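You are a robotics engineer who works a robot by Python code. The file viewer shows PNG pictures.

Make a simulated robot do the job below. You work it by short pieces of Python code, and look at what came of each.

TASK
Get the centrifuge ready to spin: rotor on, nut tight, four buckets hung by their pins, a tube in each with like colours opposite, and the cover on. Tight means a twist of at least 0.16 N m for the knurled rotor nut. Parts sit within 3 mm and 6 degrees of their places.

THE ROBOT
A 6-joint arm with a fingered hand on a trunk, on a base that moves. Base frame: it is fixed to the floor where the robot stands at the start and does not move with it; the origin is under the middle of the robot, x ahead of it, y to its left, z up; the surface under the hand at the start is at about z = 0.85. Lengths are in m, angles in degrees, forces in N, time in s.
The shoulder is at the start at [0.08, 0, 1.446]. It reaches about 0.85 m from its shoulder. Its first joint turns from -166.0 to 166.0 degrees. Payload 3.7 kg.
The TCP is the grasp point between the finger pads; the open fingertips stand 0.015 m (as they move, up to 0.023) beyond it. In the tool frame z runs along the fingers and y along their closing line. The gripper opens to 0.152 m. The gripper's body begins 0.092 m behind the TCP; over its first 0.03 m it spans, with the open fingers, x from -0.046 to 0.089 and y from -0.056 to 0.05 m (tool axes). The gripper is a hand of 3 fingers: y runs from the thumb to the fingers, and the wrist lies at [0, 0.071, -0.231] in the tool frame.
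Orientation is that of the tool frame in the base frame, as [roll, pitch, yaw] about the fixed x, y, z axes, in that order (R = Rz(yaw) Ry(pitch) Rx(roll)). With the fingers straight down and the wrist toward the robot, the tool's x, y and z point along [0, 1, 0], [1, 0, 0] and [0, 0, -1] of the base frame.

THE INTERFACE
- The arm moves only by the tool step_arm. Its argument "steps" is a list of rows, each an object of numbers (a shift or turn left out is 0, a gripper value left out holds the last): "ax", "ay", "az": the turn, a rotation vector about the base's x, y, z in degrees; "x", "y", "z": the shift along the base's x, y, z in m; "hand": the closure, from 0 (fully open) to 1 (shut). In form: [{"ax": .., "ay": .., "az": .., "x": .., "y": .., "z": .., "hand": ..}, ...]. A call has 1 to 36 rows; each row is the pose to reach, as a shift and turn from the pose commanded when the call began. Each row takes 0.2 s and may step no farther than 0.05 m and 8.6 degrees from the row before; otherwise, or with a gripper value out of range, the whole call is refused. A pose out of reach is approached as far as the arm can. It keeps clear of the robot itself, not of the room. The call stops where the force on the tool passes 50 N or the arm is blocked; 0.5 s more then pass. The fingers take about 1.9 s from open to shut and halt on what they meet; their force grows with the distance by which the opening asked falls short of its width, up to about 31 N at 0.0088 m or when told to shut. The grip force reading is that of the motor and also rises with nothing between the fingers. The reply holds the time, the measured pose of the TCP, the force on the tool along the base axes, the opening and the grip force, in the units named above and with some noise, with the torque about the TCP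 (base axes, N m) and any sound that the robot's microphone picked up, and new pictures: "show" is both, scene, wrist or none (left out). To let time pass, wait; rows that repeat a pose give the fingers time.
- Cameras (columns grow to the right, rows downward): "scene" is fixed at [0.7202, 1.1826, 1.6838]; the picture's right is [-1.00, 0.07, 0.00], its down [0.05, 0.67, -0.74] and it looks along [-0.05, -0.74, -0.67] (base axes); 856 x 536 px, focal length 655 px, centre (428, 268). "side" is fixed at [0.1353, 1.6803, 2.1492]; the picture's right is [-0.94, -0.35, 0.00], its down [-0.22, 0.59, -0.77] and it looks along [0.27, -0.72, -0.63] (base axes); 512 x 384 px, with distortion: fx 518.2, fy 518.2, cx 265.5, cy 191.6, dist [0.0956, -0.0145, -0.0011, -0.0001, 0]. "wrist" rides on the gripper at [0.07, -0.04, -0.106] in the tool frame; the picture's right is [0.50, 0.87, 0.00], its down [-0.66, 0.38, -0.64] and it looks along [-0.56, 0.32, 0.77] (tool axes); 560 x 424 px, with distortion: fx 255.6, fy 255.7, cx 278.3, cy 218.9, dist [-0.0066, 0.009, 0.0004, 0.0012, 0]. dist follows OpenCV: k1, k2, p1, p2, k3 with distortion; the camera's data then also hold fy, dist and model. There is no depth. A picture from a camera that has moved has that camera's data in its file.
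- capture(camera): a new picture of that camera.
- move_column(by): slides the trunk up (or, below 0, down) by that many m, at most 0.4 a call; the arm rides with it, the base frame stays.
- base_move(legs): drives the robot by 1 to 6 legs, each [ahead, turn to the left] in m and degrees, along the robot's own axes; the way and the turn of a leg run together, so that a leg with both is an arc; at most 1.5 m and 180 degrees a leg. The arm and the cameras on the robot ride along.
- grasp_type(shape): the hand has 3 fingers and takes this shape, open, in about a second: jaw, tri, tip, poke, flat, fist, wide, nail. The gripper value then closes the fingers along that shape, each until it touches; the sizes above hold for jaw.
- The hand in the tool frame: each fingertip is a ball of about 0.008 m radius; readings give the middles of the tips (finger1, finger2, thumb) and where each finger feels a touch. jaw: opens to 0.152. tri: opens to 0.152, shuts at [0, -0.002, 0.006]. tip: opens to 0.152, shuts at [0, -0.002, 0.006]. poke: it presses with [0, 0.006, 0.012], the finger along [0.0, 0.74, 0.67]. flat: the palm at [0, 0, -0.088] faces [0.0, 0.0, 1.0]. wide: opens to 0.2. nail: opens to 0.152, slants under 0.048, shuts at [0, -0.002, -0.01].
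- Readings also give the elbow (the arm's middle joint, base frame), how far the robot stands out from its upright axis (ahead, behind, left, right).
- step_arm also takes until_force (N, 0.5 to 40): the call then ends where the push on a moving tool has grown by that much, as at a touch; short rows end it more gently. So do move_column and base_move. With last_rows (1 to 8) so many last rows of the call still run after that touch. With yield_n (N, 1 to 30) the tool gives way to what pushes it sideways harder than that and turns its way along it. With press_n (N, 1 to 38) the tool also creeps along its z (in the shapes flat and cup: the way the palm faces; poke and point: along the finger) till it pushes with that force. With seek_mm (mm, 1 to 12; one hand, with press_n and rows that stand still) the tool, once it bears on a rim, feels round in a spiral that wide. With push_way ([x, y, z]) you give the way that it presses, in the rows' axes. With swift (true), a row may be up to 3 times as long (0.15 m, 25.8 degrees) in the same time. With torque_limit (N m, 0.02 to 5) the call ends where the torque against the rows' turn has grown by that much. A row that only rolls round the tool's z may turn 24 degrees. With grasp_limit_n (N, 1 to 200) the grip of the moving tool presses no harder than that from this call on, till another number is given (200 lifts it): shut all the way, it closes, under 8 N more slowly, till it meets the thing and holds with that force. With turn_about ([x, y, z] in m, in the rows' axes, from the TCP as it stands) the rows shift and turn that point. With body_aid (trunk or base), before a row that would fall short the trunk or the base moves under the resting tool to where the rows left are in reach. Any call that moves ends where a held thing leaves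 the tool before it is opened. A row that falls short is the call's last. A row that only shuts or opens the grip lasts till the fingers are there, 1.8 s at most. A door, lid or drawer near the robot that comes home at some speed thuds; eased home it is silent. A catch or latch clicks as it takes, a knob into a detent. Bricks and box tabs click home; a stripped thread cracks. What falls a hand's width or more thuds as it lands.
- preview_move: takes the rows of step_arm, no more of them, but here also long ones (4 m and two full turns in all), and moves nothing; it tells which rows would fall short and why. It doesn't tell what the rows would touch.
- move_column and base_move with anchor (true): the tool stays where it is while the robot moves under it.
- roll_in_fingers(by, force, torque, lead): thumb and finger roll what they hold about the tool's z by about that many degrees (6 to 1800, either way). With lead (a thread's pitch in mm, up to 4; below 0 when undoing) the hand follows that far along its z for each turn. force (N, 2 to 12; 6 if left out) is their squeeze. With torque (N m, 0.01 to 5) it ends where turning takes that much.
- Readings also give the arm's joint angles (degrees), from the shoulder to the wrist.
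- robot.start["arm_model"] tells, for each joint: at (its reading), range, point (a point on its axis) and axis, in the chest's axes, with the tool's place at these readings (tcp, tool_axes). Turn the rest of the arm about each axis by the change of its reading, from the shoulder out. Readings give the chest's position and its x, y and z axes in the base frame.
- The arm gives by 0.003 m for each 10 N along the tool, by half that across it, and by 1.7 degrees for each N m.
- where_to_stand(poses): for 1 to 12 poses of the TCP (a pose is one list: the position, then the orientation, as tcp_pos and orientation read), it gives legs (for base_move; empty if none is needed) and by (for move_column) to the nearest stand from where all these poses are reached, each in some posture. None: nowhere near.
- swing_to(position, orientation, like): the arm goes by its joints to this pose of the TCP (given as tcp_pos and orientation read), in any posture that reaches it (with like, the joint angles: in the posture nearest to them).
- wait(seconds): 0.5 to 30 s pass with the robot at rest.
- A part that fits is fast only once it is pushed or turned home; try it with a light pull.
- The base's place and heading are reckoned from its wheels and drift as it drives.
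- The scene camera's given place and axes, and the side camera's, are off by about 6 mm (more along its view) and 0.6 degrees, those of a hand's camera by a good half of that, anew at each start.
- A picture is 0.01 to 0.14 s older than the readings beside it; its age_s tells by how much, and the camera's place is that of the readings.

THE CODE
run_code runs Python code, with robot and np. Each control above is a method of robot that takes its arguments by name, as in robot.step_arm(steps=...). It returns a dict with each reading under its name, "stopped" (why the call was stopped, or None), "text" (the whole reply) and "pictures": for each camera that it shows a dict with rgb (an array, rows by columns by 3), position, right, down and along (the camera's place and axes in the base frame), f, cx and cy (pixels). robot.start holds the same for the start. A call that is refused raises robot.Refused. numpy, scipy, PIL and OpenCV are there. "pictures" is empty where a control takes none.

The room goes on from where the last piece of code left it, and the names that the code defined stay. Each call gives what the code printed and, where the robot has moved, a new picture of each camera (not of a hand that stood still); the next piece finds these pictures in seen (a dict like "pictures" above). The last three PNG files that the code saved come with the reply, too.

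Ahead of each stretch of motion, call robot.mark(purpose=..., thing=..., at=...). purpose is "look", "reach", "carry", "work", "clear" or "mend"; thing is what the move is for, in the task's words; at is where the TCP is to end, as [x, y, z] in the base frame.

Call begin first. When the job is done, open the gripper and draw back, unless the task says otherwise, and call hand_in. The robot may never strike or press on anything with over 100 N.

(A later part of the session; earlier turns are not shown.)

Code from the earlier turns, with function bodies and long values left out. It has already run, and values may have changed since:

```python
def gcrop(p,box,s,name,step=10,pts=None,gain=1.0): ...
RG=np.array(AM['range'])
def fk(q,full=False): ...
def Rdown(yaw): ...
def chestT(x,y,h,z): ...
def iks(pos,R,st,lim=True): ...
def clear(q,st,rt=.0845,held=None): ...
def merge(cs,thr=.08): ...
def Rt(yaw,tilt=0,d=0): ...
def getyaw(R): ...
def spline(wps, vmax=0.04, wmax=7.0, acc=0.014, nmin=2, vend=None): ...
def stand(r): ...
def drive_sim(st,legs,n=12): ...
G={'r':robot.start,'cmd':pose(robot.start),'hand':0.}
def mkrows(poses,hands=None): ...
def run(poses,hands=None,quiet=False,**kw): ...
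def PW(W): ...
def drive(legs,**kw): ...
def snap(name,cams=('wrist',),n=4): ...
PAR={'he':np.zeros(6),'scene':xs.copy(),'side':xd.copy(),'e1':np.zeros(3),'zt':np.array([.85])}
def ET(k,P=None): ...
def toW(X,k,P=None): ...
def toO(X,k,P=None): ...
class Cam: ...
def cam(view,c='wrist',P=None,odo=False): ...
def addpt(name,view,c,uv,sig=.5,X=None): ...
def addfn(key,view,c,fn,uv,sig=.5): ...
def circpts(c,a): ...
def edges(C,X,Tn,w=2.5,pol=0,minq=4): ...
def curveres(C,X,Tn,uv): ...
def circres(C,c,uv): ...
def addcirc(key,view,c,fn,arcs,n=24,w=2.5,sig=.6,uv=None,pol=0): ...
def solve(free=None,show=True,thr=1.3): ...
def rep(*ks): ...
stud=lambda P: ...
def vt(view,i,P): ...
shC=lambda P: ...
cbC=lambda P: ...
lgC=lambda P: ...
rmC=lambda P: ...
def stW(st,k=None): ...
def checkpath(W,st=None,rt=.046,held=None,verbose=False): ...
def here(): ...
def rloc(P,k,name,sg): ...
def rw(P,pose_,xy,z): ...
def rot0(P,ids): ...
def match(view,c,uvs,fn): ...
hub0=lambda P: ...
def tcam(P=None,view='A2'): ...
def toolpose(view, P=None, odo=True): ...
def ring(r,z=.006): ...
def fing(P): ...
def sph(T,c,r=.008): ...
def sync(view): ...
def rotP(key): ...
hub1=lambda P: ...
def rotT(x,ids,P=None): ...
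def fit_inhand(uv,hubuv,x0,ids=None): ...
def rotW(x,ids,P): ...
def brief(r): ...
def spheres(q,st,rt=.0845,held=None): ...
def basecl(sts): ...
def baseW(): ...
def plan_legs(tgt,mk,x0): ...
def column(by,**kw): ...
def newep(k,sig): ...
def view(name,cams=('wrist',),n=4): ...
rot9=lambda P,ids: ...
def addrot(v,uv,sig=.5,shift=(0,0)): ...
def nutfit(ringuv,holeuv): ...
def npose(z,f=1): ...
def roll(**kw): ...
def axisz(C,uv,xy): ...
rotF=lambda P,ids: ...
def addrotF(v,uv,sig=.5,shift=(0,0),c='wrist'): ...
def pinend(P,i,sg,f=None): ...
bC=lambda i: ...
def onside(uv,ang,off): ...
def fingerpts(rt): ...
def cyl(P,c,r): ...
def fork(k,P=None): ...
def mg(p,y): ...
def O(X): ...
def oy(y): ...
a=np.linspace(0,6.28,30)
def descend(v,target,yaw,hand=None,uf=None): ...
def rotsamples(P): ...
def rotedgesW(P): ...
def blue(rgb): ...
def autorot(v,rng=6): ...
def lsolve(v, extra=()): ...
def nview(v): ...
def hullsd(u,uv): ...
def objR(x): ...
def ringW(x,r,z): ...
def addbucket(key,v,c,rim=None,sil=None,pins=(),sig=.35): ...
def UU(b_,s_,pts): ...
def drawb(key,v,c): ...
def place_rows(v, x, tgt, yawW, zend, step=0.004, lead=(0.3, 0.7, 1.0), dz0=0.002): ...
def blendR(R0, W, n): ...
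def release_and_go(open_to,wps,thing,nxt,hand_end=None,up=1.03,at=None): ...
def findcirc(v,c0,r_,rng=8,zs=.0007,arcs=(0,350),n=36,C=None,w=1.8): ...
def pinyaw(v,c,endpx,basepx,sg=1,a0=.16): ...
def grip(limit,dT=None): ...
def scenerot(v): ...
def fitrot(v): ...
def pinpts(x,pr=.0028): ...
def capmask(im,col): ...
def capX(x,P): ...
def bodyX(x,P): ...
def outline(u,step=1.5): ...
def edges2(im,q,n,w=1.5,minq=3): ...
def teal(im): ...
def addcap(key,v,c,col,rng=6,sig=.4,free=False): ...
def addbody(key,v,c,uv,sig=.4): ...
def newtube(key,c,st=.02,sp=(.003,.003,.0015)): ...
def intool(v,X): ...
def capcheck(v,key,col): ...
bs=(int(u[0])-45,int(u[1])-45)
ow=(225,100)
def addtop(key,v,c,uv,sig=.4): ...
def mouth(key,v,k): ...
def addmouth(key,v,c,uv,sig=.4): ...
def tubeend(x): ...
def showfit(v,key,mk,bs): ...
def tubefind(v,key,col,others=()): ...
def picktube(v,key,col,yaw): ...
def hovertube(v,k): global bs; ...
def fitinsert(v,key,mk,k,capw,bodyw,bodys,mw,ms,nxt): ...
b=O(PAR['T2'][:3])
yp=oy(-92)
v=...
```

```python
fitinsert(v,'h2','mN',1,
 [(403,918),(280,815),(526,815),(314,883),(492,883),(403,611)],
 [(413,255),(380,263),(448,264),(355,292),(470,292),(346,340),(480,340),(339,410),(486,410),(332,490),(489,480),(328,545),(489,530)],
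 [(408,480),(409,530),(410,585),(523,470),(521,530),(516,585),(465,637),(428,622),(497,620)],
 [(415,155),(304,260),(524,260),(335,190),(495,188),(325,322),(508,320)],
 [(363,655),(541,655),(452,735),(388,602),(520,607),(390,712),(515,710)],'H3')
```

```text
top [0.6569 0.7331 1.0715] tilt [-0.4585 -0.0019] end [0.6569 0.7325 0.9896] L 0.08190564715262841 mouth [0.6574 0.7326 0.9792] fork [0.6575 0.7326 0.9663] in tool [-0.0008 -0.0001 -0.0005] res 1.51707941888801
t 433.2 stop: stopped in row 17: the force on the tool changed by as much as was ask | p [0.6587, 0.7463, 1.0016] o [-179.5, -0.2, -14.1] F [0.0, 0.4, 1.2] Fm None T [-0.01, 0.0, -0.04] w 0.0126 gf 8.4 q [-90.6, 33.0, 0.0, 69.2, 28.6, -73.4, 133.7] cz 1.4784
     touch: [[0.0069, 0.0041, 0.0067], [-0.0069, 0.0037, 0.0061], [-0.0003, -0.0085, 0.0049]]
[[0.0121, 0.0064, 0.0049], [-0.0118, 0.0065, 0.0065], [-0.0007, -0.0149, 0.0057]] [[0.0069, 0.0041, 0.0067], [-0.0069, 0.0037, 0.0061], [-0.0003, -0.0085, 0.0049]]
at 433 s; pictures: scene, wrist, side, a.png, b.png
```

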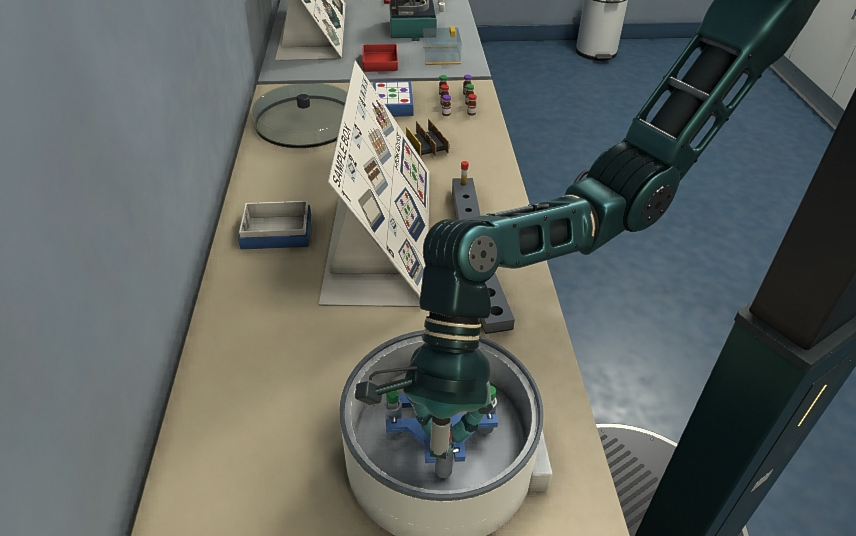

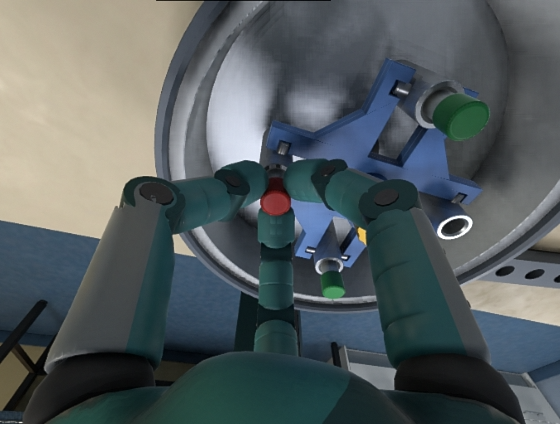

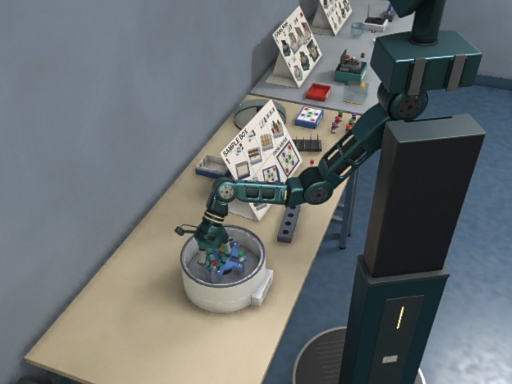

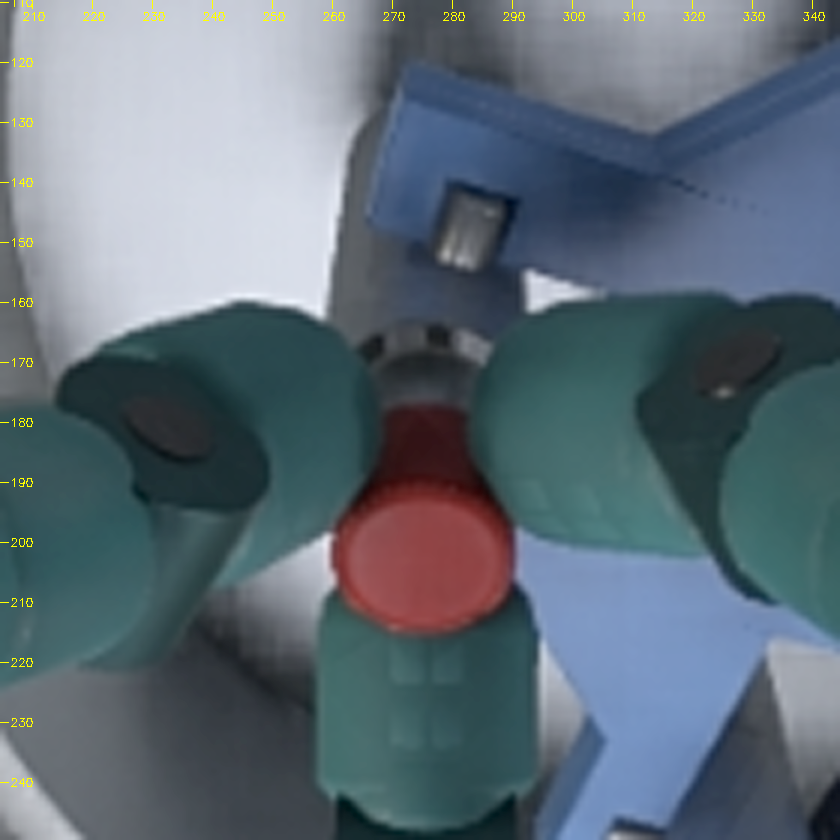

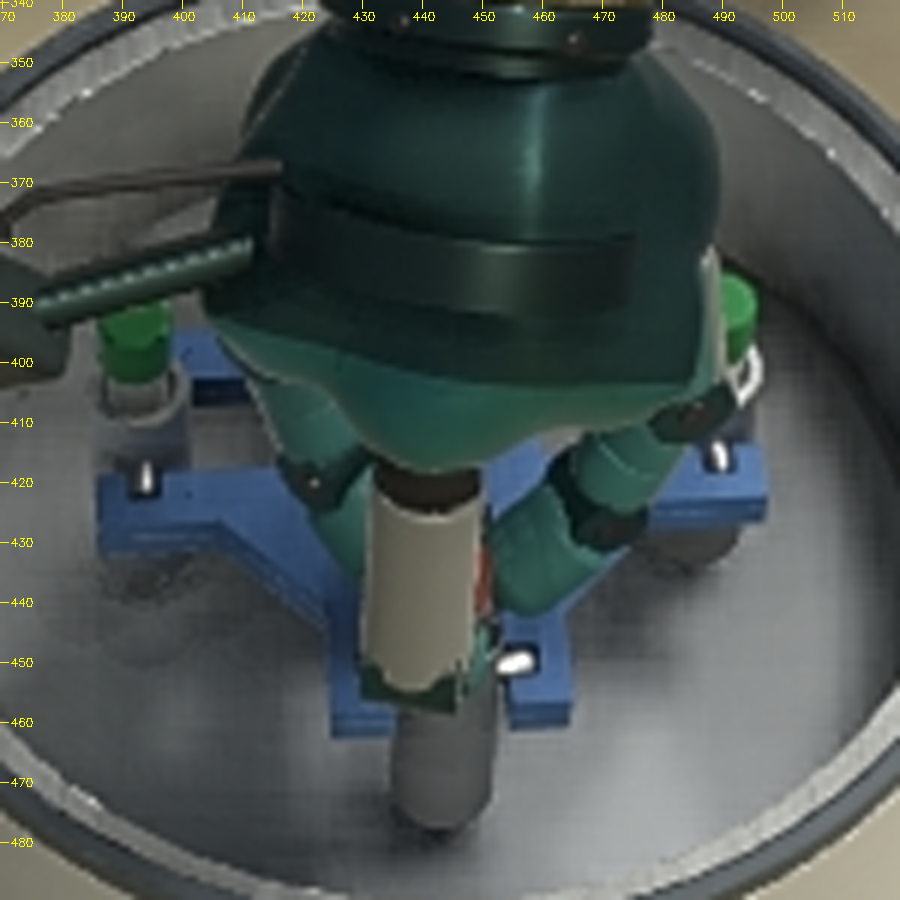

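```python
b=O(PAR['T1'][:3]); yp=oy(-95)
r=release_and_go(.795,[(0.652,0.725,1.05,-17),(0.61,0.56,1.058,-36),(0.57,0.33,1.035,-64),(b[0]+.001,b[1]+.05,.992,yp+5),(b[0],b[1],b[2]+.033,yp)],'red tube','second red tube',.795,up=1.05,at=b)
v='I1'; view(v,('wrist','scene'),6)
tubefind(v,'T1','r')
gcrop(cam(v,'scene').rgb.astype(np.uint8),(370,340,520,490),6,'b.png')
```

```text
24 rows; qmin [-91.   6.   0.  70.  25. -97. 128.] qmax [ -4.  34.   0. 122.  31. -74. 148.] maxstep 9.0
{'bowl': (0.031, 'tip'), 'stud': (0.035, 'tip'), 'tubes': (0.019, 'tip')}
t 439.7 stop: - | p [0.554, 0.0539, 0.9695] o [179.8, 0.3, -94.4] F [0.4, 0.2, 0.0] Fm None T [-0.01, 0.0, -0.01] w 0.0312 gf 0.1 q [-4.2, 27.0, 0.0, 72.9, 31.3, -75.0, 127.5] cz 1.4785
T1 wrist shift [-1.  -1.5] n 63
T1 scene shift [0.  0.5] n 30
T1 wrist shift [0. 0.] n 62
T1 scene shift [0.5 0.5] n 30
T1 [0.5499 0.0433 0.936 ] [0.1826 0.7626] n [-0.0004  0.0003  0.0005  0.0004  0.      0.0001]
at 440 s; pictures: scene, wrist, side, a.png, b.png
```

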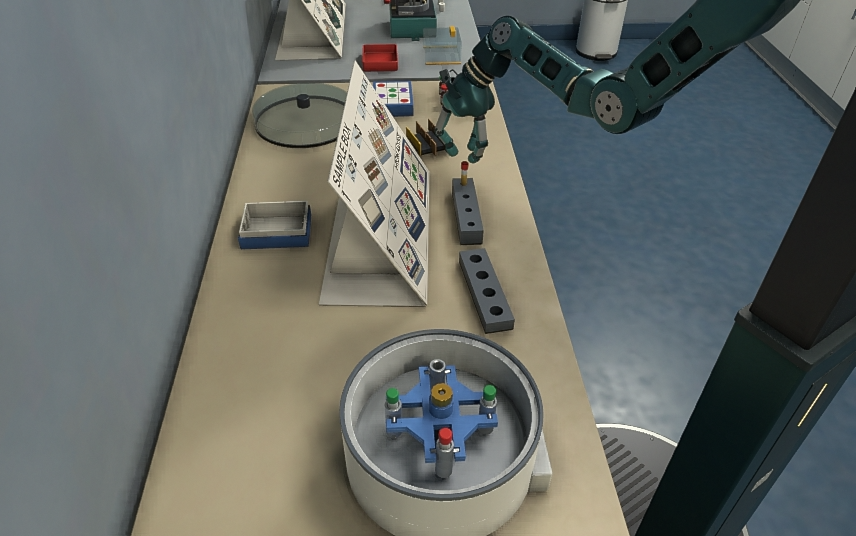

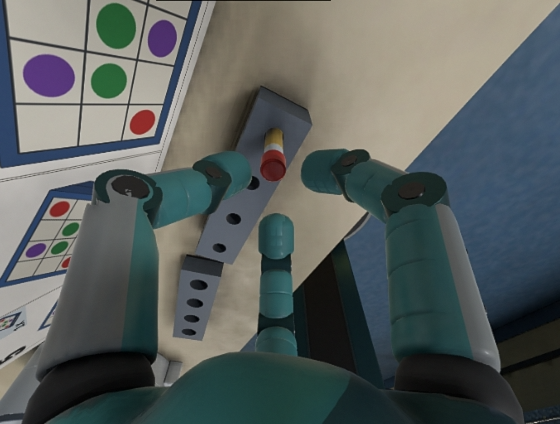

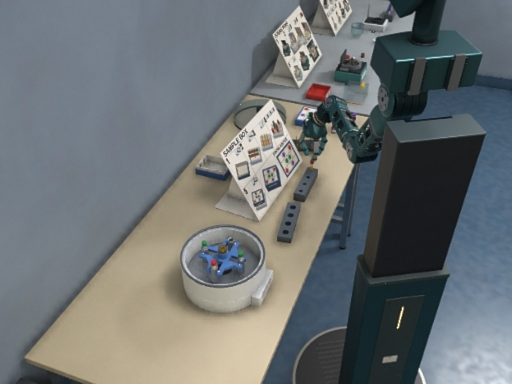

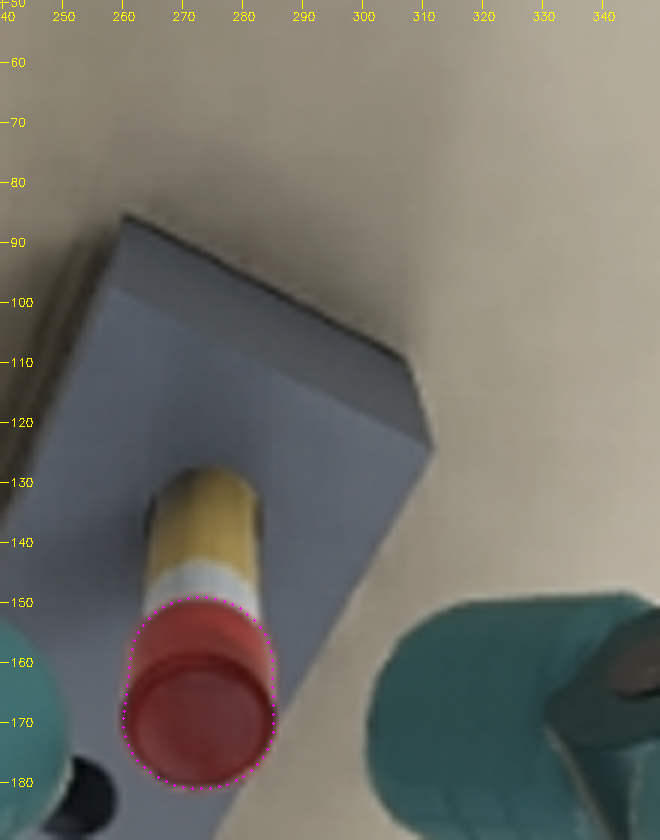

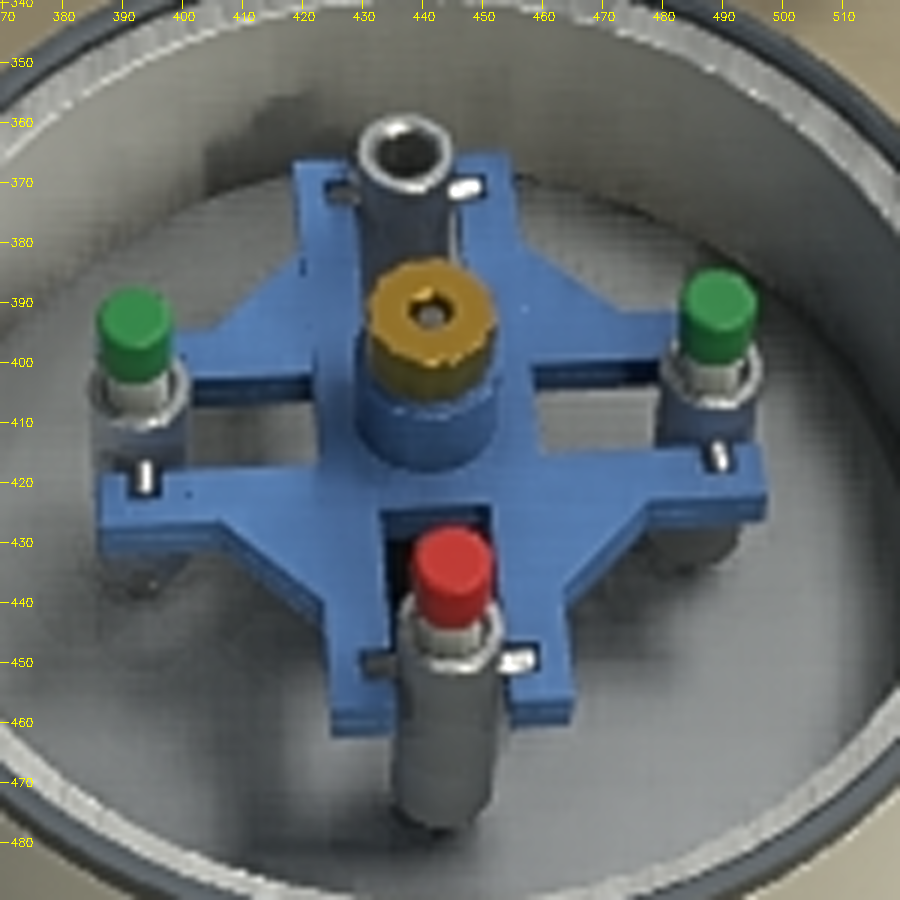

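```python
if picktube('I1','T1','r',-95):
    h=here(); f=O(fork(3)); yt=-38
    W=spline([h,(h[0],h[1],h[2]+.045,h[3]),(h[0]+.002,h[1]+.03,1.025,h[3]+5),(0.58,0.32,1.072,-68),(0.63,0.50,1.088,-48),(f[0]-.004,f[1]-.026,1.084,yt-2),(f[0],f[1],1.071,yt)],vmax=.04,acc=.007,vend=.007)
    qs=checkpath(W,rt=.02,held=(.008,.02,.04,.06,.077))
    robot.mark(purpose='carry',thing='red tube',at=[float(f[0]),float(f[1]),1.001])
    r=run(PW(W)); print(r['fingertips'],r['touch'])
    v='I2'; hovertube(v,3)
```

```text
t 441.0 stop: - | p [0.5565, 0.0561, 0.9354] o [-179.8, -0.2, -94.4] F [-0.3, 0.5, 0.6] Fm None T [0.0, 0.03, -0.02] w 0.0312 gf 0.2 q [-4.5, 26.7, 0.0, 65.9, 32.6, -68.1, 123.4] cz 1.4785
c_I1d wrist shift [-1.   0.5] n 75
c_I1d wrist shift [-0.5  0.5] n 75
cap top in tool [ 0.0001  0.0008 -0.0012] tilt [0.2309 0.6549]
t 442.3 stop: - | p [0.5566, 0.0559, 0.9354] o [-179.8, -0.2, -94.4] F [-0.5, -0.4, 0.3] Fm [0.1, -0.01, 0.06] T [0.0, 0.04, 0.0] w 0.0122 gf 8.1 q [-4.5, 26.8, 0.0, 65.9, 32.6, -68.0, 123.4] cz 1.4785
     touch: [[0.0053, 0.0025, 0.007], [-0.0079, 0.0043, 0.0058], [-0.0012, -0.0092, 0.0059]]
[[0.0113, 0.0064, 0.0057], [-0.0125, 0.0066, 0.0066], [-0.0003, -0.0149, 0.0068]] [[0.0053, 0.0025, 0.007], [-0.0079, 0.0043, 0.0058], [-0.0012, -0.0092, 0.0059]]
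22 rows; qmin [ -79.   11.    0.   67.   20. -102.  124.] qmax [ -4.  27.   0. 123.  32. -69. 154.] maxstep 8.0
{'table': (0.011, 'held'), 'bowl': (0.032, 'held'), 'stud': (0.048, 'held'), 'tubes': (-0.01, 'tip')}
t 447.2 stop: - | p [0.6587, 0.6228, 1.0702] o [-179.9, 0.2, -38.0] F [0.8, 0.1, 0.4] Fm None T [-0.01, 0.04, 0.01] w 0.0132 gf 8.2 q [-79.2, 24.4, 0.0, 100.2, 20.5, -89.4, 153.9] cz 1.4785
     touch: [[0.0052, 0.0036, 0.0062], [-0.0085, 0.003, 0.0063], [-0.001, -0.0089, 0.005]]
[[0.0103, 0.0059, 0.0055], [-0.0118, 0.0074, 0.0058], [0.0004, -0.0147, 0.0049]] [[0.0052, 0.0036, 0.0062], [-0.0085, 0.003, 0.0063], [-0.001, -0.0089, 0.005]]
rotor edges 128 shift [ 1. -1.] rms px 0.33 n [-0.0004  0.0007 -0.0006  0.001   0.0007  0.0011]
rotor [0.6567 0.6704 0.9662] yaw -0.7629845566132439 n [-0.0005  0.0006 -0.0006  0.0009  0.0007  0.0004] scene edges 105
(392, 300)
at 447 s; pictures: scene, wrist, side, a.png, b.png
```

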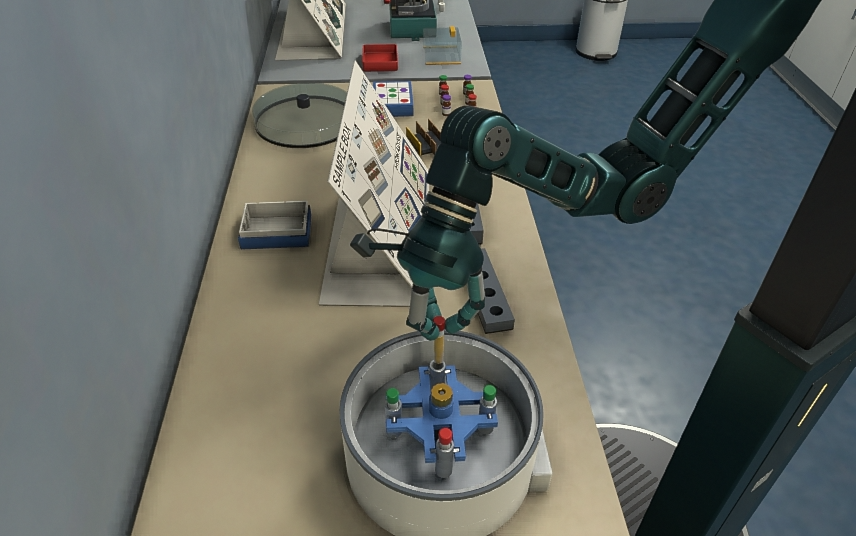

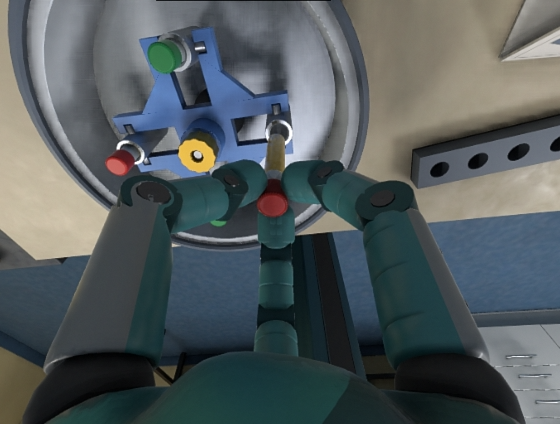

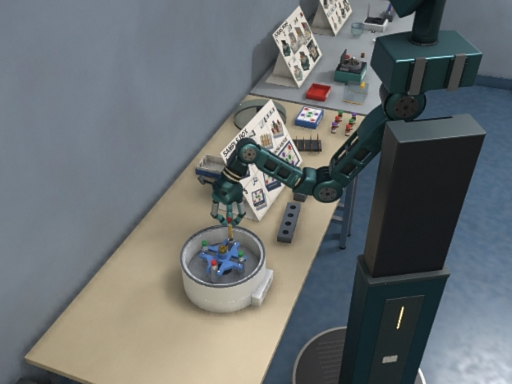

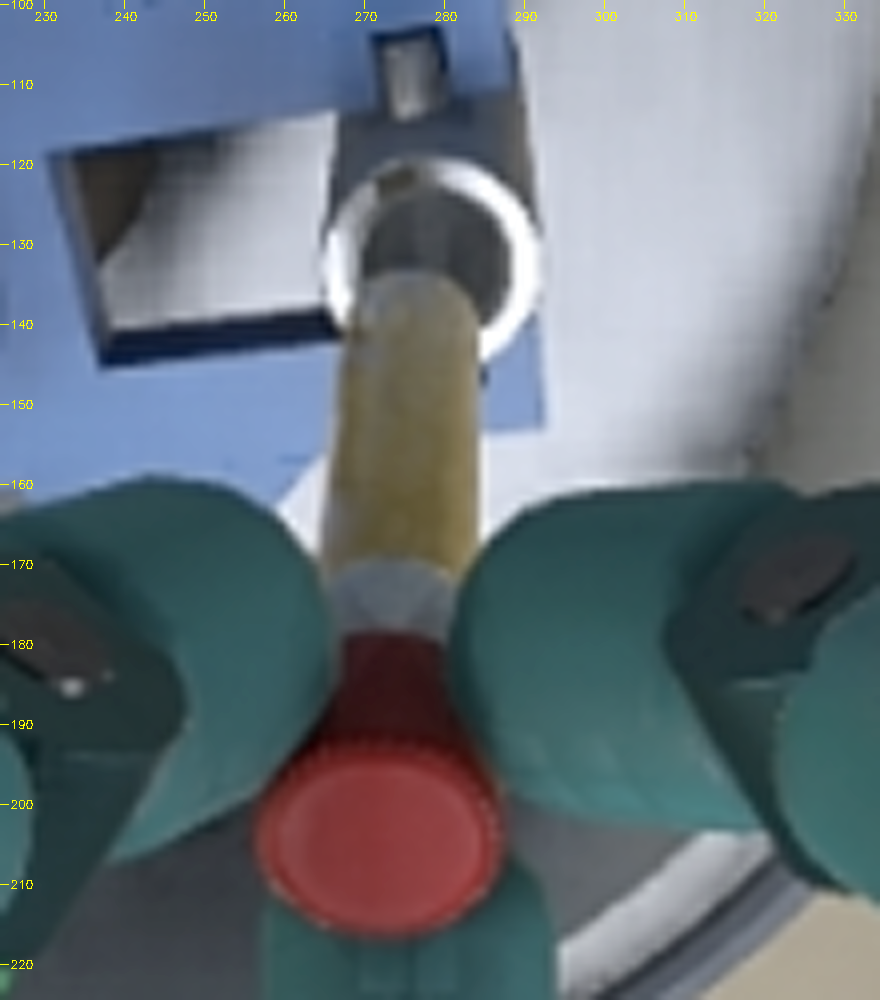

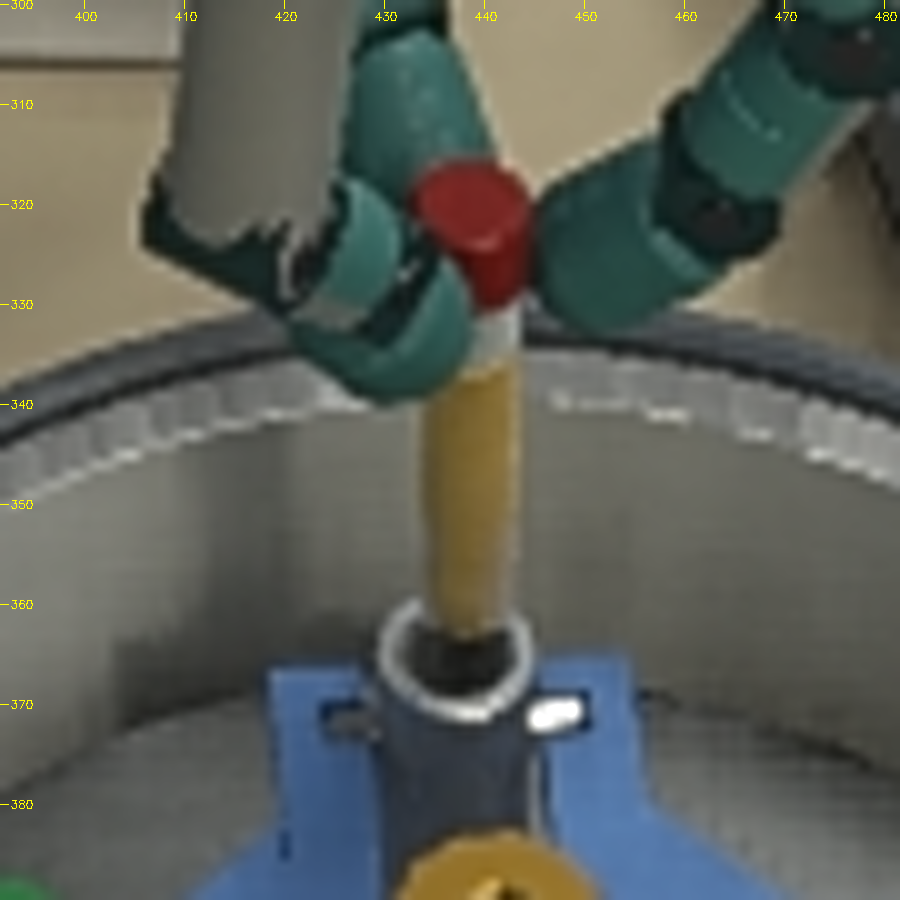

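```python
addtop('h1',v,'scene',UU(bs,10,[(470,159),(412,200),(529,205),(527,270),(490,311)]),sig=.5)
fitinsert(v,'h1','mS',3,
 [(382,938),(257,835),(505,835),(292,903),(472,903),(388,631)],
 [(408,268),(378,275),(445,278),(353,305),(468,305),(343,350),(477,350),(334,420),(481,420),(327,490),(480,490),(321,555),(478,545)],
 [(421,430),(422,500),(424,580),(522,350),(523,430),(522,510),(519,580),(470,640),(437,625),(503,625)],
 [(432,156),(323,262),(542,262),(352,192),(514,192),(335,315),(515,335)],
 [(377,658),(534,658),(455,724),(400,610),(516,612),(400,702),(512,702)],'I3')
```

```text
top [0.6559 0.6113 1.0725] tilt [-0.7174  0.7786] end [0.6548 0.6102 0.99  ] L 0.082565389196205 mouth [0.6559 0.6083 0.9793] fork [0.6558 0.6084 0.9662] in tool [-0.0016 -0.0012 -0.0024] res 1.9723895343602393
t 451.3 stop: stopped in row 17: the force on the tool changed by as much as was ask | p [0.657, 0.6184, 0.9996] o [-179.1, 0.1, -38.0] F [-0.9, 0.0, 1.2] Fm None T [-0.01, 0.02, 0.01] w 0.0135 gf 7.9 q [-78.7, 19.6, 0.0, 91.7, 21.6, -76.2, 148.4] cz 1.4784
     touch: [[0.0048, 0.0039, 0.0063], [-0.0076, 0.0034, 0.006], [-0.0009, -0.0086, 0.0055]]
[[0.0103, 0.0059, 0.0055], [-0.0118, 0.0074, 0.0058], [0.0004, -0.0147, 0.0049]] [[0.0048, 0.0039, 0.0063], [-0.0076, 0.0034, 0.006], [-0.0009, -0.0086, 0.0055]]
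at 451 s; pictures: scene, wrist, side, a.png, b.png
```

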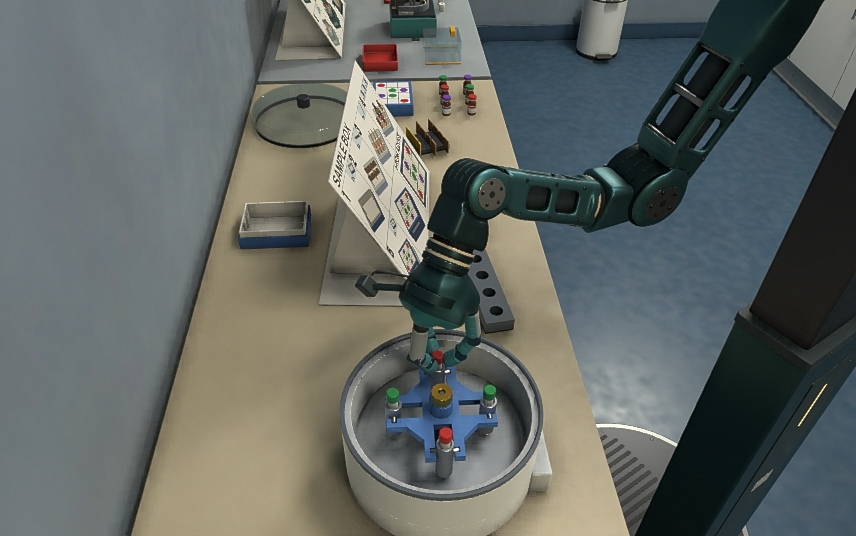

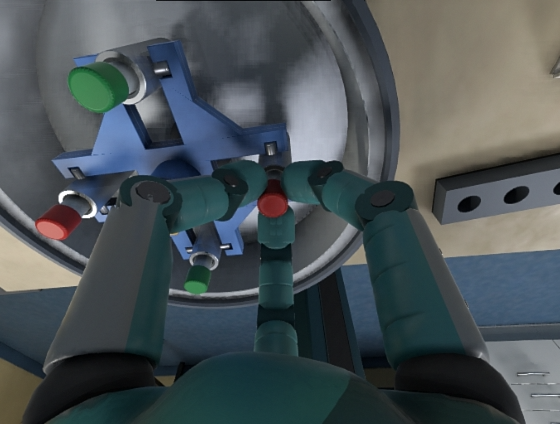

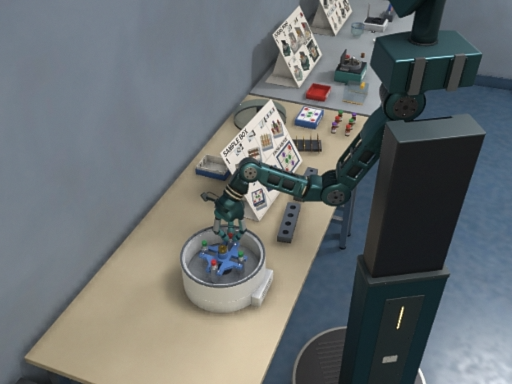

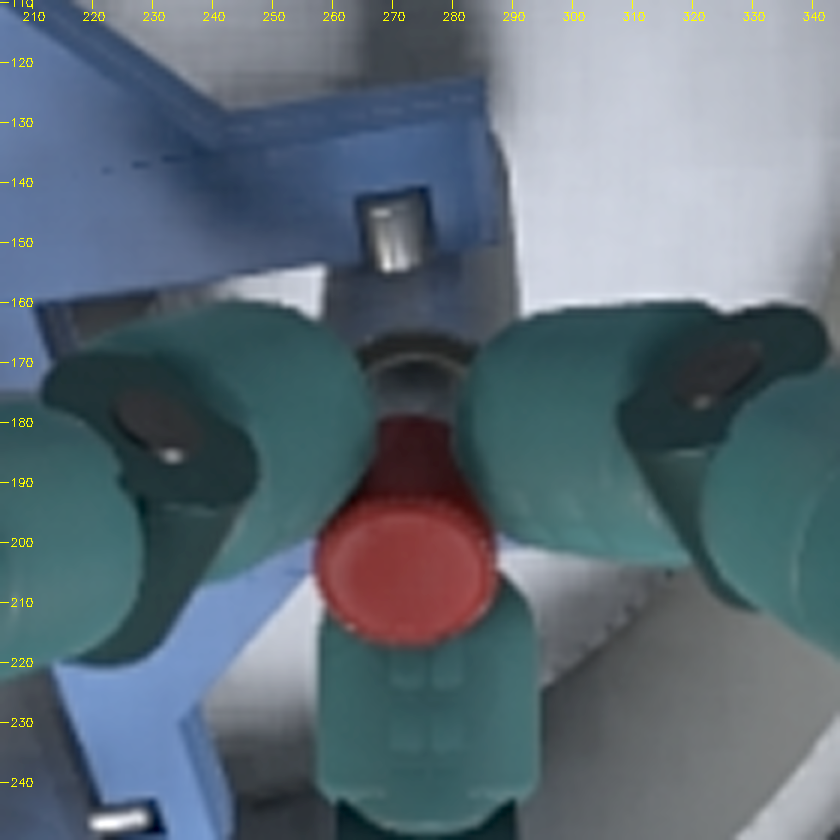

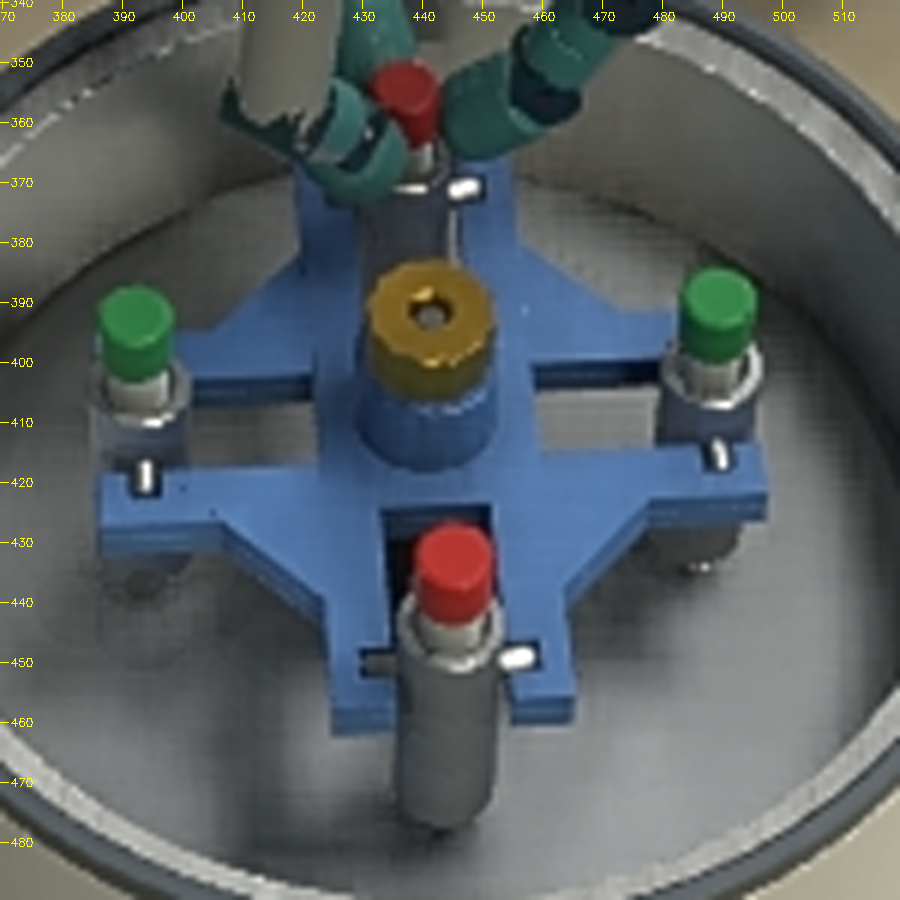

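```python
print(baseW(),RG)
C=cam('I3','scene'); kn=PAR['knob']
gcrop(C.rgb.astype(np.uint8),(240,70,370,160),8,'a.png',pts=np.vstack([C.proj(circpts([kn[0],kn[1],.892,.126],a)),C.proj(circpts([kn[0],kn[1],.8514,.126],a)),C.proj(circpts([*kn,.015],a[::3]))]))
def best(pos,st):
    sh=np.array(st[:2])+.08*np.array([np.cos(np.radians(st[2])),np.sin(np.radians(st[2]))]); d=np.degrees(np.arctan2(pos[1]-sh[1],pos[0]-sh[0])); o=[]
    for rel in range(-80,-19,10):
        for q in iks(pos,Rdown(d+rel),st):
            if q[5]<0: o.append((min(q[3]-25,q[5]+115,172-abs(q[6])),rel,round(d+rel),q.round(0)))
    return max(o,key=lambda t:t[0]) if o else (-99,)
for h_ in(0,-10,-20,-30,-40,-50):
    x_=.412-.04-max((chestT(0,0,h_,0)[:3,:3]@[-.06,s_,0])[0] for s_ in(-.12,.12))
    for y_ in(0.,.05,.1,.15,.2):
        for z_ in (1.478,1.40):
            st=(x_,y_,h_,z_); b1=best([.904,-.30,.912],st); b2=best([.6565,.6705,1.025],st)
            if b1[0]>8: print(np.round(st,3),'cover',b1[1:],'bowl',b2[1:])
```

```text
(np.float64(0.1893683709807671), np.float64(0.4896061643443273), np.float64(-60.143791899444835), 1.4784) [[-164.  164.]
 [ -66.  124.]
 [   0.    0.]
 [   2.  147.]
 [-164.  164.]
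 [-115.   55.]
 [-172.  172.]]
[0.432 0.    0.    1.478] cover (-50, -87, array([ 43.,  26.,   0.,  62.,  32., -62., 125.])) bowl ()
[0.432 0.    0.    1.4  ] cover (-50, -87, array([ 43.,  26.,   0.,  79.,  28., -77., 135.])) bowl ()
[0.432 0.05  0.    1.478] cover (-60, -102, array([ 46.,  32.,   0.,  52.,  27., -52., 135.])) bowl ()
[0.432 0.05  0.    1.4  ] cover (-50, -92, array([ 47.,  32.,   0.,  69.,  29., -72., 133.])) bowl (-70, 7, array([-74.,  58.,   0.,  42.,  16., -63., 155.]))
[0.432 0.1   0.    1.478] cover (-80, -126, array([ 47.,  39.,   0.,  37.,  12., -38., 162.])) bowl (-60, 16, array([-72.,  45.,   0.,  52.,  23., -64., 142.]))
[0.432 0.1   0.    1.4  ] cover (-60, -106, array([ 50.,  38.,   0.,  58.,  24., -63., 141.])) bowl (-50, 26, array([-71.,  48.,   0.,  62.,  27., -80., 138.]))
[0.432 0.15  0.    1.4  ] cover (-70, -119, array([ 52.,  46.,   0.,  41.,  19., -51., 150.])) bowl (-50, 24, array([-69.,  39.,   0.,  80.,  27., -89., 142.]))
[  0.41    0.    -10.      1.478] cover (-60, -95, array([ 29.,  27.,   0.,  61.,  26., -56., 137.])) bowl ()
[  0.41   0.   -10.     1.4 ] cover (-50, -85, array([ 30.,  28.,   0.,  76.,  28., -75., 134.])) bowl ()
[  0.41    0.05  -10.      1.478] cover (-70, -109, array([ 32.,  32.,   0.,  51.,  20., -47., 148.])) bowl ()
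[  0.41   0.05 -10.     1.4 ] cover (-50, -89, array([ 34.,  34.,   0.,  66.,  29., -71., 132.])) bowl (-80, -5, array([-84.,  65.,   0.,  25.,   9., -51., 166.]))
[  0.41   0.1  -10.     1.4 ] cover (-60, -103, array([ 37.,  39.,   0.,  55.,  24., -62., 141.])) bowl (-50, 24, array([-79.,  53.,   0.,  52.,  28., -76., 135.]))
[  0.41   0.15 -10.     1.4 ] cover (-70, -116, array([ 39.,  48.,   0.,  37.,  19., -49., 150.])) bowl (-50, 23, array([-77.,  43.,   0.,  73.,  27., -86., 140.]))
[  0.387   0.    -20.      1.478] cover (-60, -92, array([ 16.,  30.,   0.,  55.,  27., -53., 136.])) bowl ()
[  0.387   0.    -20.      1.4  ] cover (-50, -82, array([ 17.,  31.,   0.,  71.,  29., -73., 133.])) bowl ()
[  0.387   0.05  -20.      1.478] cover (-70, -106, array([ 19.,  36.,   0.,  44.,  21., -44., 147.])) bowl ()
[  0.387   0.05  -20.      1.4  ] cover (-50, -86, array([ 21.,  36.,   0.,  60.,  29., -69., 131.])) bowl ()
[  0.387   0.1   -20.      1.4  ] cover (-60, -100, array([ 24.,  42.,   0.,  49.,  25., -59., 139.])) bowl (-60, 12, array([-88.,  57.,   0.,  44.,  23., -67., 144.]))
[  0.364   0.    -30.      1.478] cover (-70, -99, array([  2.,  33.,   0.,  49.,  20., -46., 148.])) bowl ()
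[  0.364   0.    -30.      1.4  ] cover (-50, -79, array([  4.,  34.,   0.,  64.,  29., -71., 132.])) bowl ()
[  0.364   0.05  -30.      1.478] cover (-80, -113, array([  5.,  41.,   0.,  34.,  12., -36., 161.])) bowl ()
[  0.364   0.05  -30.      1.4  ] cover (-60, -93, array([  7.,  38.,   0.,  56.,  24., -62., 141.])) bowl ()
[  0.364   0.1   -30.      1.4  ] cover (-70, -107, array([ 10.,  45.,   0.,  44.,  18., -52., 151.])) bowl (-80, -10, array([-99.,  62.,   0.,  33.,   9., -56., 166.]))
[  0.341   0.    -40.      1.478] cover (-80, -106, array([-12.,  39.,   0.,  37.,  12., -38., 162.])) bowl ()
[  0.341   0.    -40.      1.4  ] cover (-60, -86, array([-10.,  38.,   0.,  58.,  24., -63., 141.])) bowl ()
[  0.341   0.05  -40.      1.4  ] cover (-60, -91, array([ -5.,  44.,   0.,  46.,  25., -57., 139.])) bowl ()
[  0.319   0.    -50.      1.4  ] cover (-70, -94, array([-23.,  43.,   0.,  49.,  18., -55., 152.])) bowl ()
at 451 s; pictures: a.png
```

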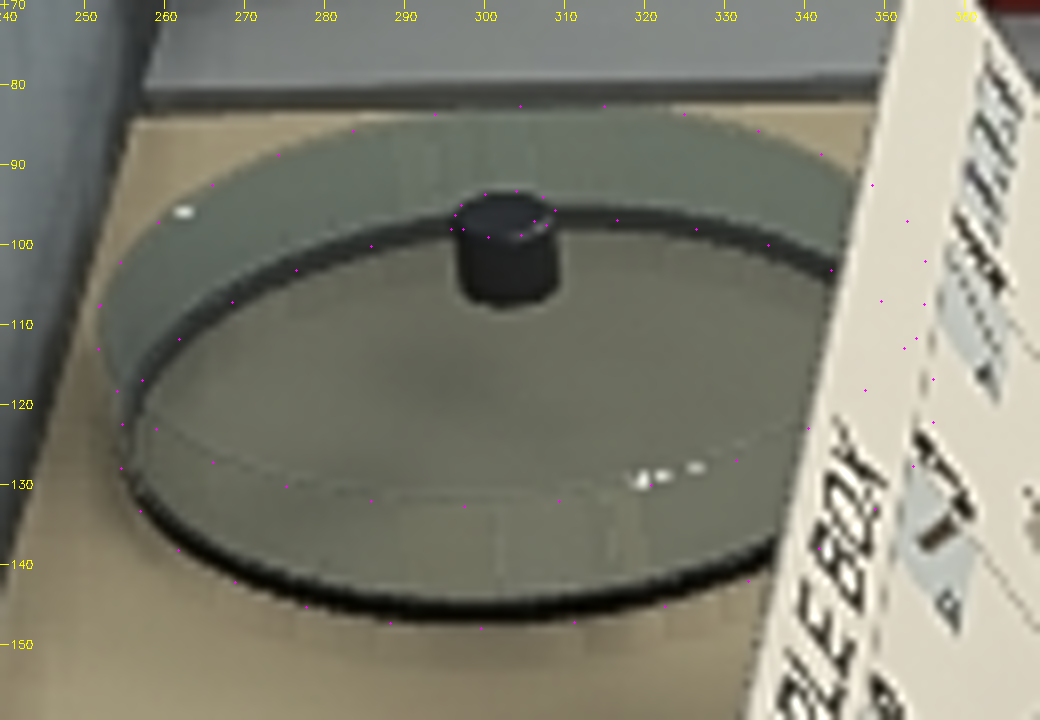

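```python
legs,sts=plan_legs([.425,.085,-1],lambda x:[[x[0],x[1]],[x[2],x[2]/.18*57.3]],[.22,-30,.28])
def chkW(W,st,rt,held=None,verbose=False):
    cs=[];qs=[]
    for w in W:
        s=[q for q in iks(w[:3],Rt(*w[3:]),st,False) if q[5]<0]
        if not s: print('unreachable',np.round(w,3)); continue
        qs.append(s[0]); cs.append(clear(s[0],st,rt,held))
        if verbose: print(np.round(w,3),s[0].round(0))
    qs=np.array(qs); print(len(W),'rows; qmin',qs.min(0).round(0),'qmax',qs.max(0).round(0),'step',np.abs(np.diff(qs,axis=0)).max().round(0)); print(merge(cs,.07))
for zt in(1.478,1.45):
    st=(.425,.085,-1,zt); print('trunk',zt)
    Wc=spline([(.904,-.30,.912,-112),(.904,-.30,.96,-112),(.895,-.275,1.14,-110),(.89,-.19,1.215,-102),(.895,.08,1.22,-70),(.85,.36,1.22,-35),(.735,.56,1.20,-8),(.665,.66,1.13,8),(.6565,.6705,1.07,10),(.6565,.6705,1.02,10)],vmax=.035)
    chkW(Wc,st,.024,held=(.127,.02,.062),verbose=zt>1.47)
```

```text
[[0.234, -30.2], [0.281, 89.4]] [ 0.426  0.085 -0.944  1.478] (0.043, 0.218)
trunk 1.478
[   0.904   -0.3      0.922 -112.       0.       0.   ] [ 46.  38.   0.  43.  22. -46. 144.]
[   0.904   -0.3      0.945 -112.       0.       0.   ] [ 46.  36.   0.  52.  20. -52. 148.]
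[   0.904   -0.3      0.979 -111.975    0.       0.   ] [ 46.  35.   0.  61.  18. -60. 151.]
[   0.903   -0.298    1.014 -111.816    0.       0.   ] [ 46.  35.   0.  69.  17. -67. 153.]
[   0.901   -0.294    1.049 -111.524    0.       0.   ] [ 46.  35.   0.  76.  17. -74. 156.]
[   0.899   -0.289    1.083 -111.098    0.       0.   ] [ 46.  36.   0.  82.  16. -81. 157.]
[   0.896   -0.281    1.117 -110.515    0.       0.   ] [ 45.  37.   0.  87.  16. -88. 159.]
[   0.894   -0.271    1.15  -109.624    0.       0.   ] [ 45.  39.   0.  92.  16. -94. 161.]
[   0.892   -0.25     1.179 -107.788    0.       0.   ] [  43.   40.    0.   98.   17. -101.  162.]
[   0.891   -0.224    1.202 -105.326    0.       0.   ] [  41.   40.    0.  104.   18. -107.  164.]
[   0.89    -0.192    1.215 -102.203    0.       0.   ] [  39.   40.    0.  109.   18. -111.  165.]
[  0.89   -0.157   1.216 -98.505   0.      0.   ] [  35.   38.    0.  114.   19. -115.  166.]
[  0.891  -0.122   1.218 -94.556   0.      0.   ] [  31.   37.    0.  119.   20. -117.  167.]
[  0.892  -0.087   1.218 -90.449   0.      0.   ] [  27.   35.    0.  122.   20. -119.  168.]
[  0.893  -0.052   1.219 -86.239   0.      0.   ] [  23.   35.    0.  125.   20. -121.  169.]
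[  0.894  -0.017   1.219 -81.966   0.      0.   ] [  18.   34.    0.  127.   20. -123.  170.]
[  0.894   0.018   1.22  -77.662   0.      0.   ] [  13.   33.    0.  129.   20. -124.  171.]
[  0.895   0.053   1.22  -73.359   0.      0.   ] [   8.   33.    0.  130.   20. -124.  171.]
[  0.895   0.087   1.22  -69.089   0.      0.   ] [   3.   33.    0.  130.   19. -124.  172.]
[  0.894   0.122   1.22  -64.828   0.      0.   ] [  -3.   33.    0.  130.   18. -124.  172.]
[  0.891   0.157   1.22  -60.557   0.      0.   ] [  -8.   33.    0.  130.   17. -124.  172.]
[  0.886   0.192   1.22  -56.28    0.      0.   ] [ -13.   33.    0.  129.   16. -123.  172.]
[  0.881   0.226   1.22  -51.994   0.      0.   ] [ -18.   34.    0.  128.   16. -122.  172.]
[  0.874   0.261   1.22  -47.697   0.      0.   ] [ -23.   34.    0.  126.   15. -121.  172.]
[  0.866   0.295   1.22  -43.382   0.      0.   ] [ -28.   35.    0.  124.   14. -120.  172.]
[  0.858   0.329   1.22  -39.04    0.      0.   ] [ -33.   36.    0.  121.   14. -118.  172.]
[  0.849   0.363   1.22  -34.66    0.      0.   ] [ -37.   37.    0.  118.   14. -116.  171.]
[  0.838   0.395   1.219 -30.383   0.      0.   ] [ -41.   38.    0.  115.   14. -114.  171.]
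[  0.822   0.427   1.218 -26.296   0.      0.   ] [ -45.   39.    0.  112.   13. -112.  170.]
[  0.804   0.457   1.215 -22.339   0.      0.   ] [ -49.   40.    0.  109.   13. -110.  170.]
[  0.785   0.486   1.212 -18.439   0.      0.   ] [ -53.   41.    0.  106.   13. -108.  169.]
[  0.766   0.515   1.208 -14.515   0.      0.   ] [ -57.   42.    0.  102.   13. -105.  168.]
[  0.746   0.543   1.203 -10.472   0.      0.   ] [ -61.   43.    0.   98.   13. -102.  167.]
[ 0.727  0.572  1.197 -6.216  0.     0.   ] [-64.  45.   0.  92.  13. -99. 166.]
[ 0.709  0.599  1.186 -1.968  0.     0.   ] [-67.  46.   0.  86.  14. -94. 164.]
[0.691 0.625 1.17  2.124 0.    0.   ] [-69.  48.   0.  79.  15. -89. 161.]
[0.674 0.648 1.15  5.881 0.    0.   ] [-71.  49.   0.  71.  16. -83. 158.]
[0.663 0.663 1.121 8.541 0.    0.   ] [-73.  49.   0.  64.  17. -77. 155.]
[0.657 0.669 1.087 9.798 0.    0.   ] [-73.  49.   0.  57.  18. -70. 152.]
[ 0.656  0.67   1.053 10.     0.     0.   ] [-73.  48.   0.  50.  19. -64. 149.]
[ 0.656  0.67   1.03  10.     0.     0.   ] [-73.  49.   0.  45.  20. -59. 147.]
[ 0.656  0.67   1.02  10.     0.     0.   ] [-73.  49.   0.  42.  21. -56. 146.]
42 rows; qmin [ -73.   33.    0.   42.   13. -124.  144.] qmax [ 46.  49.   0. 130.  22. -46. 172.] step 9.0
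{'sign': (0.033, 'held'), 'wall': (0.028, 'held'), 'table': (0.008, 'held'), 'bowl': (-0.002, 'held'), 'stud': (0.018, 'tip'), 'bluebox': (0.026, 'held'), 'cover': (-0.002, 'held'), 'knob': (-0.004, 'tip')}
trunk 1.45
42 rows; qmin [ -73.   35.    0.   49.   13. -129.  148.] qmax [ 46.  51.   0. 130.  22. -53. 174.] step 7.0
{'sign': (0.033, 'held'), 'wall': (0.028, 'held'), 'table': (0.008, 'held'), 'bowl': (-0.002, 'held'), 'stud': (0.018, 'tip'), 'bluebox': (0.026, 'held'), 'cover': (-0.002, 'held'), 'knob': (-0.004, 'tip')}
at 451 s; pictures: none, as the robot has not moved
```

```python
legs,sts=plan_legs([.355,0.0,-30],lambda x:[[x[0],x[1]],[x[2],x[2]/.2*57.3]],[.33,-25,.2])
st0=stand(G['r']); sh=np.array(st0[:2])+.08*np.array([np.cos(np.radians(st0[2])),np.sin(np.radians(st0[2]))])
def pol(d,r_,z,rel): return (sh[0]+r_*np.cos(np.radians(d)),sh[1]+r_*np.sin(np.radians(d)),z,d+rel)
tv=pol(-70,.37,1.03,-65); print(np.round(tv,3))
qt=[q for q in iks(tv[:3],Rdown(tv[3]),st0) if q[5]<0][0]; print(qt.round(0))
print(merge([clear(qt,s_,.035) for s_ in sts],.15))
Te=chestT(*sts[-1])@fk(qt); print('at end',Te[:3,3],getyaw(Te[:3,:3]))
Wc=spline([(*Te[:3,3],getyaw(Te[:3,:3])),(.86,-.298,1.0,-98),(.904,-.30,.955,-96),(.904,-.30,.912,-96)])
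chkW(Wc,sts[-1],.035)
h=here(); W=spline([h,(h[0],h[1],h[2]+.02,h[3]),(.648,.60,1.045,-41),pol(0,.39,1.05,-64),pol(-35,.37,1.04,-65),tv],vmax=.045); checkpath(W,rt=.03)
```

```text
[[0.311, -34.7], [0.226, 64.9]] [  0.355   0.001 -29.944   1.478] (0.021, 0.143)
[   0.357    0.083    1.03  -135.   ]
[ 16.   6.   0. 118.  19. -88. 155.]
{'divid': (0.127, 'tip'), 'bottles': (0.111, 'tip'), 'bluebox': (0.126, 'tip'), 'cover': (0.128, 'tip'), 'column': (0.088, 'upper')}
at end [ 0.7068 -0.2782  1.0301] -105.24289146707568
10 rows; qmin [  2.   7.   0.  43.  17. -88. 143.] qmax [ 15.  36.   0. 117.  23. -45. 156.] step 14.0
{'table': (0.048, 'tip'), 'cover': (0.005, 'tip'), 'knob': (0.001, 'tip')}
19 rows; qmin [-79.   6.   0.  93.  18. -92. 149.] qmax [ 16.  21.   0. 120.  21. -78. 156.] maxstep 7.0
{'bowl': (0.026, 'tip'), 'stud': (0.031, 'tip')}
at 451 s; pictures: none, as the robot has not moved
```

```python
legs,sts=plan_legs([.352,0.0,-30],lambda x:[[.14,x[0]],[x[1],0],[x[2],x[2]/.21*57.3]],[-26,.2,.2])
print(merge([clear(qt,s_,.035) for s_ in sts],.15))
r=release_and_go(.795,[(.648,.60,1.045,-41),pol(0,.39,1.05,-64),pol(-35,.37,1.04,-65),tv],'red tube','cover',.66,up=1.045,at=O([.904,-.30,.912]))
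v='J0'; view(v,('wrist','scene','side'),6)
gcrop(cam(v,'scene').rgb.astype(np.uint8),(370,340,520,490),6,'b.png')
```

```text
[[0.14, -24.9], [0.194, 0.0], [0.202, 55.0]] [  0.352  -0.    -30.044   1.478] (0.05, 0.142)
{'divid': (0.127, 'tip'), 'bottles': (0.111, 'tip'), 'bluebox': (0.126, 'tip'), 'cover': (0.129, 'tip'), 'column': (0.088, 'upper')}
22 rows; qmin [-79.   6.   0.  92.  18. -92. 149.] qmax [ 16.  21.   0. 120.  21. -78. 156.] maxstep 6.0
{'bowl': (0.028, 'tip'), 'stud': (0.033, 'tip')}
t 457.3 stop: - | p [0.358, 0.0845, 1.0311] o [-179.7, 0.1, -134.7] F [-0.6, 0.4, -0.2] Fm None T [0.01, 0.0, 0.02] w 0.0524 gf 0.1 q [15.6, 5.9, 0.0, 118.7, 19.3, -88.7, 155.3] cz 1.4785
at 457 s; pictures: scene, wrist, side, b.png
```

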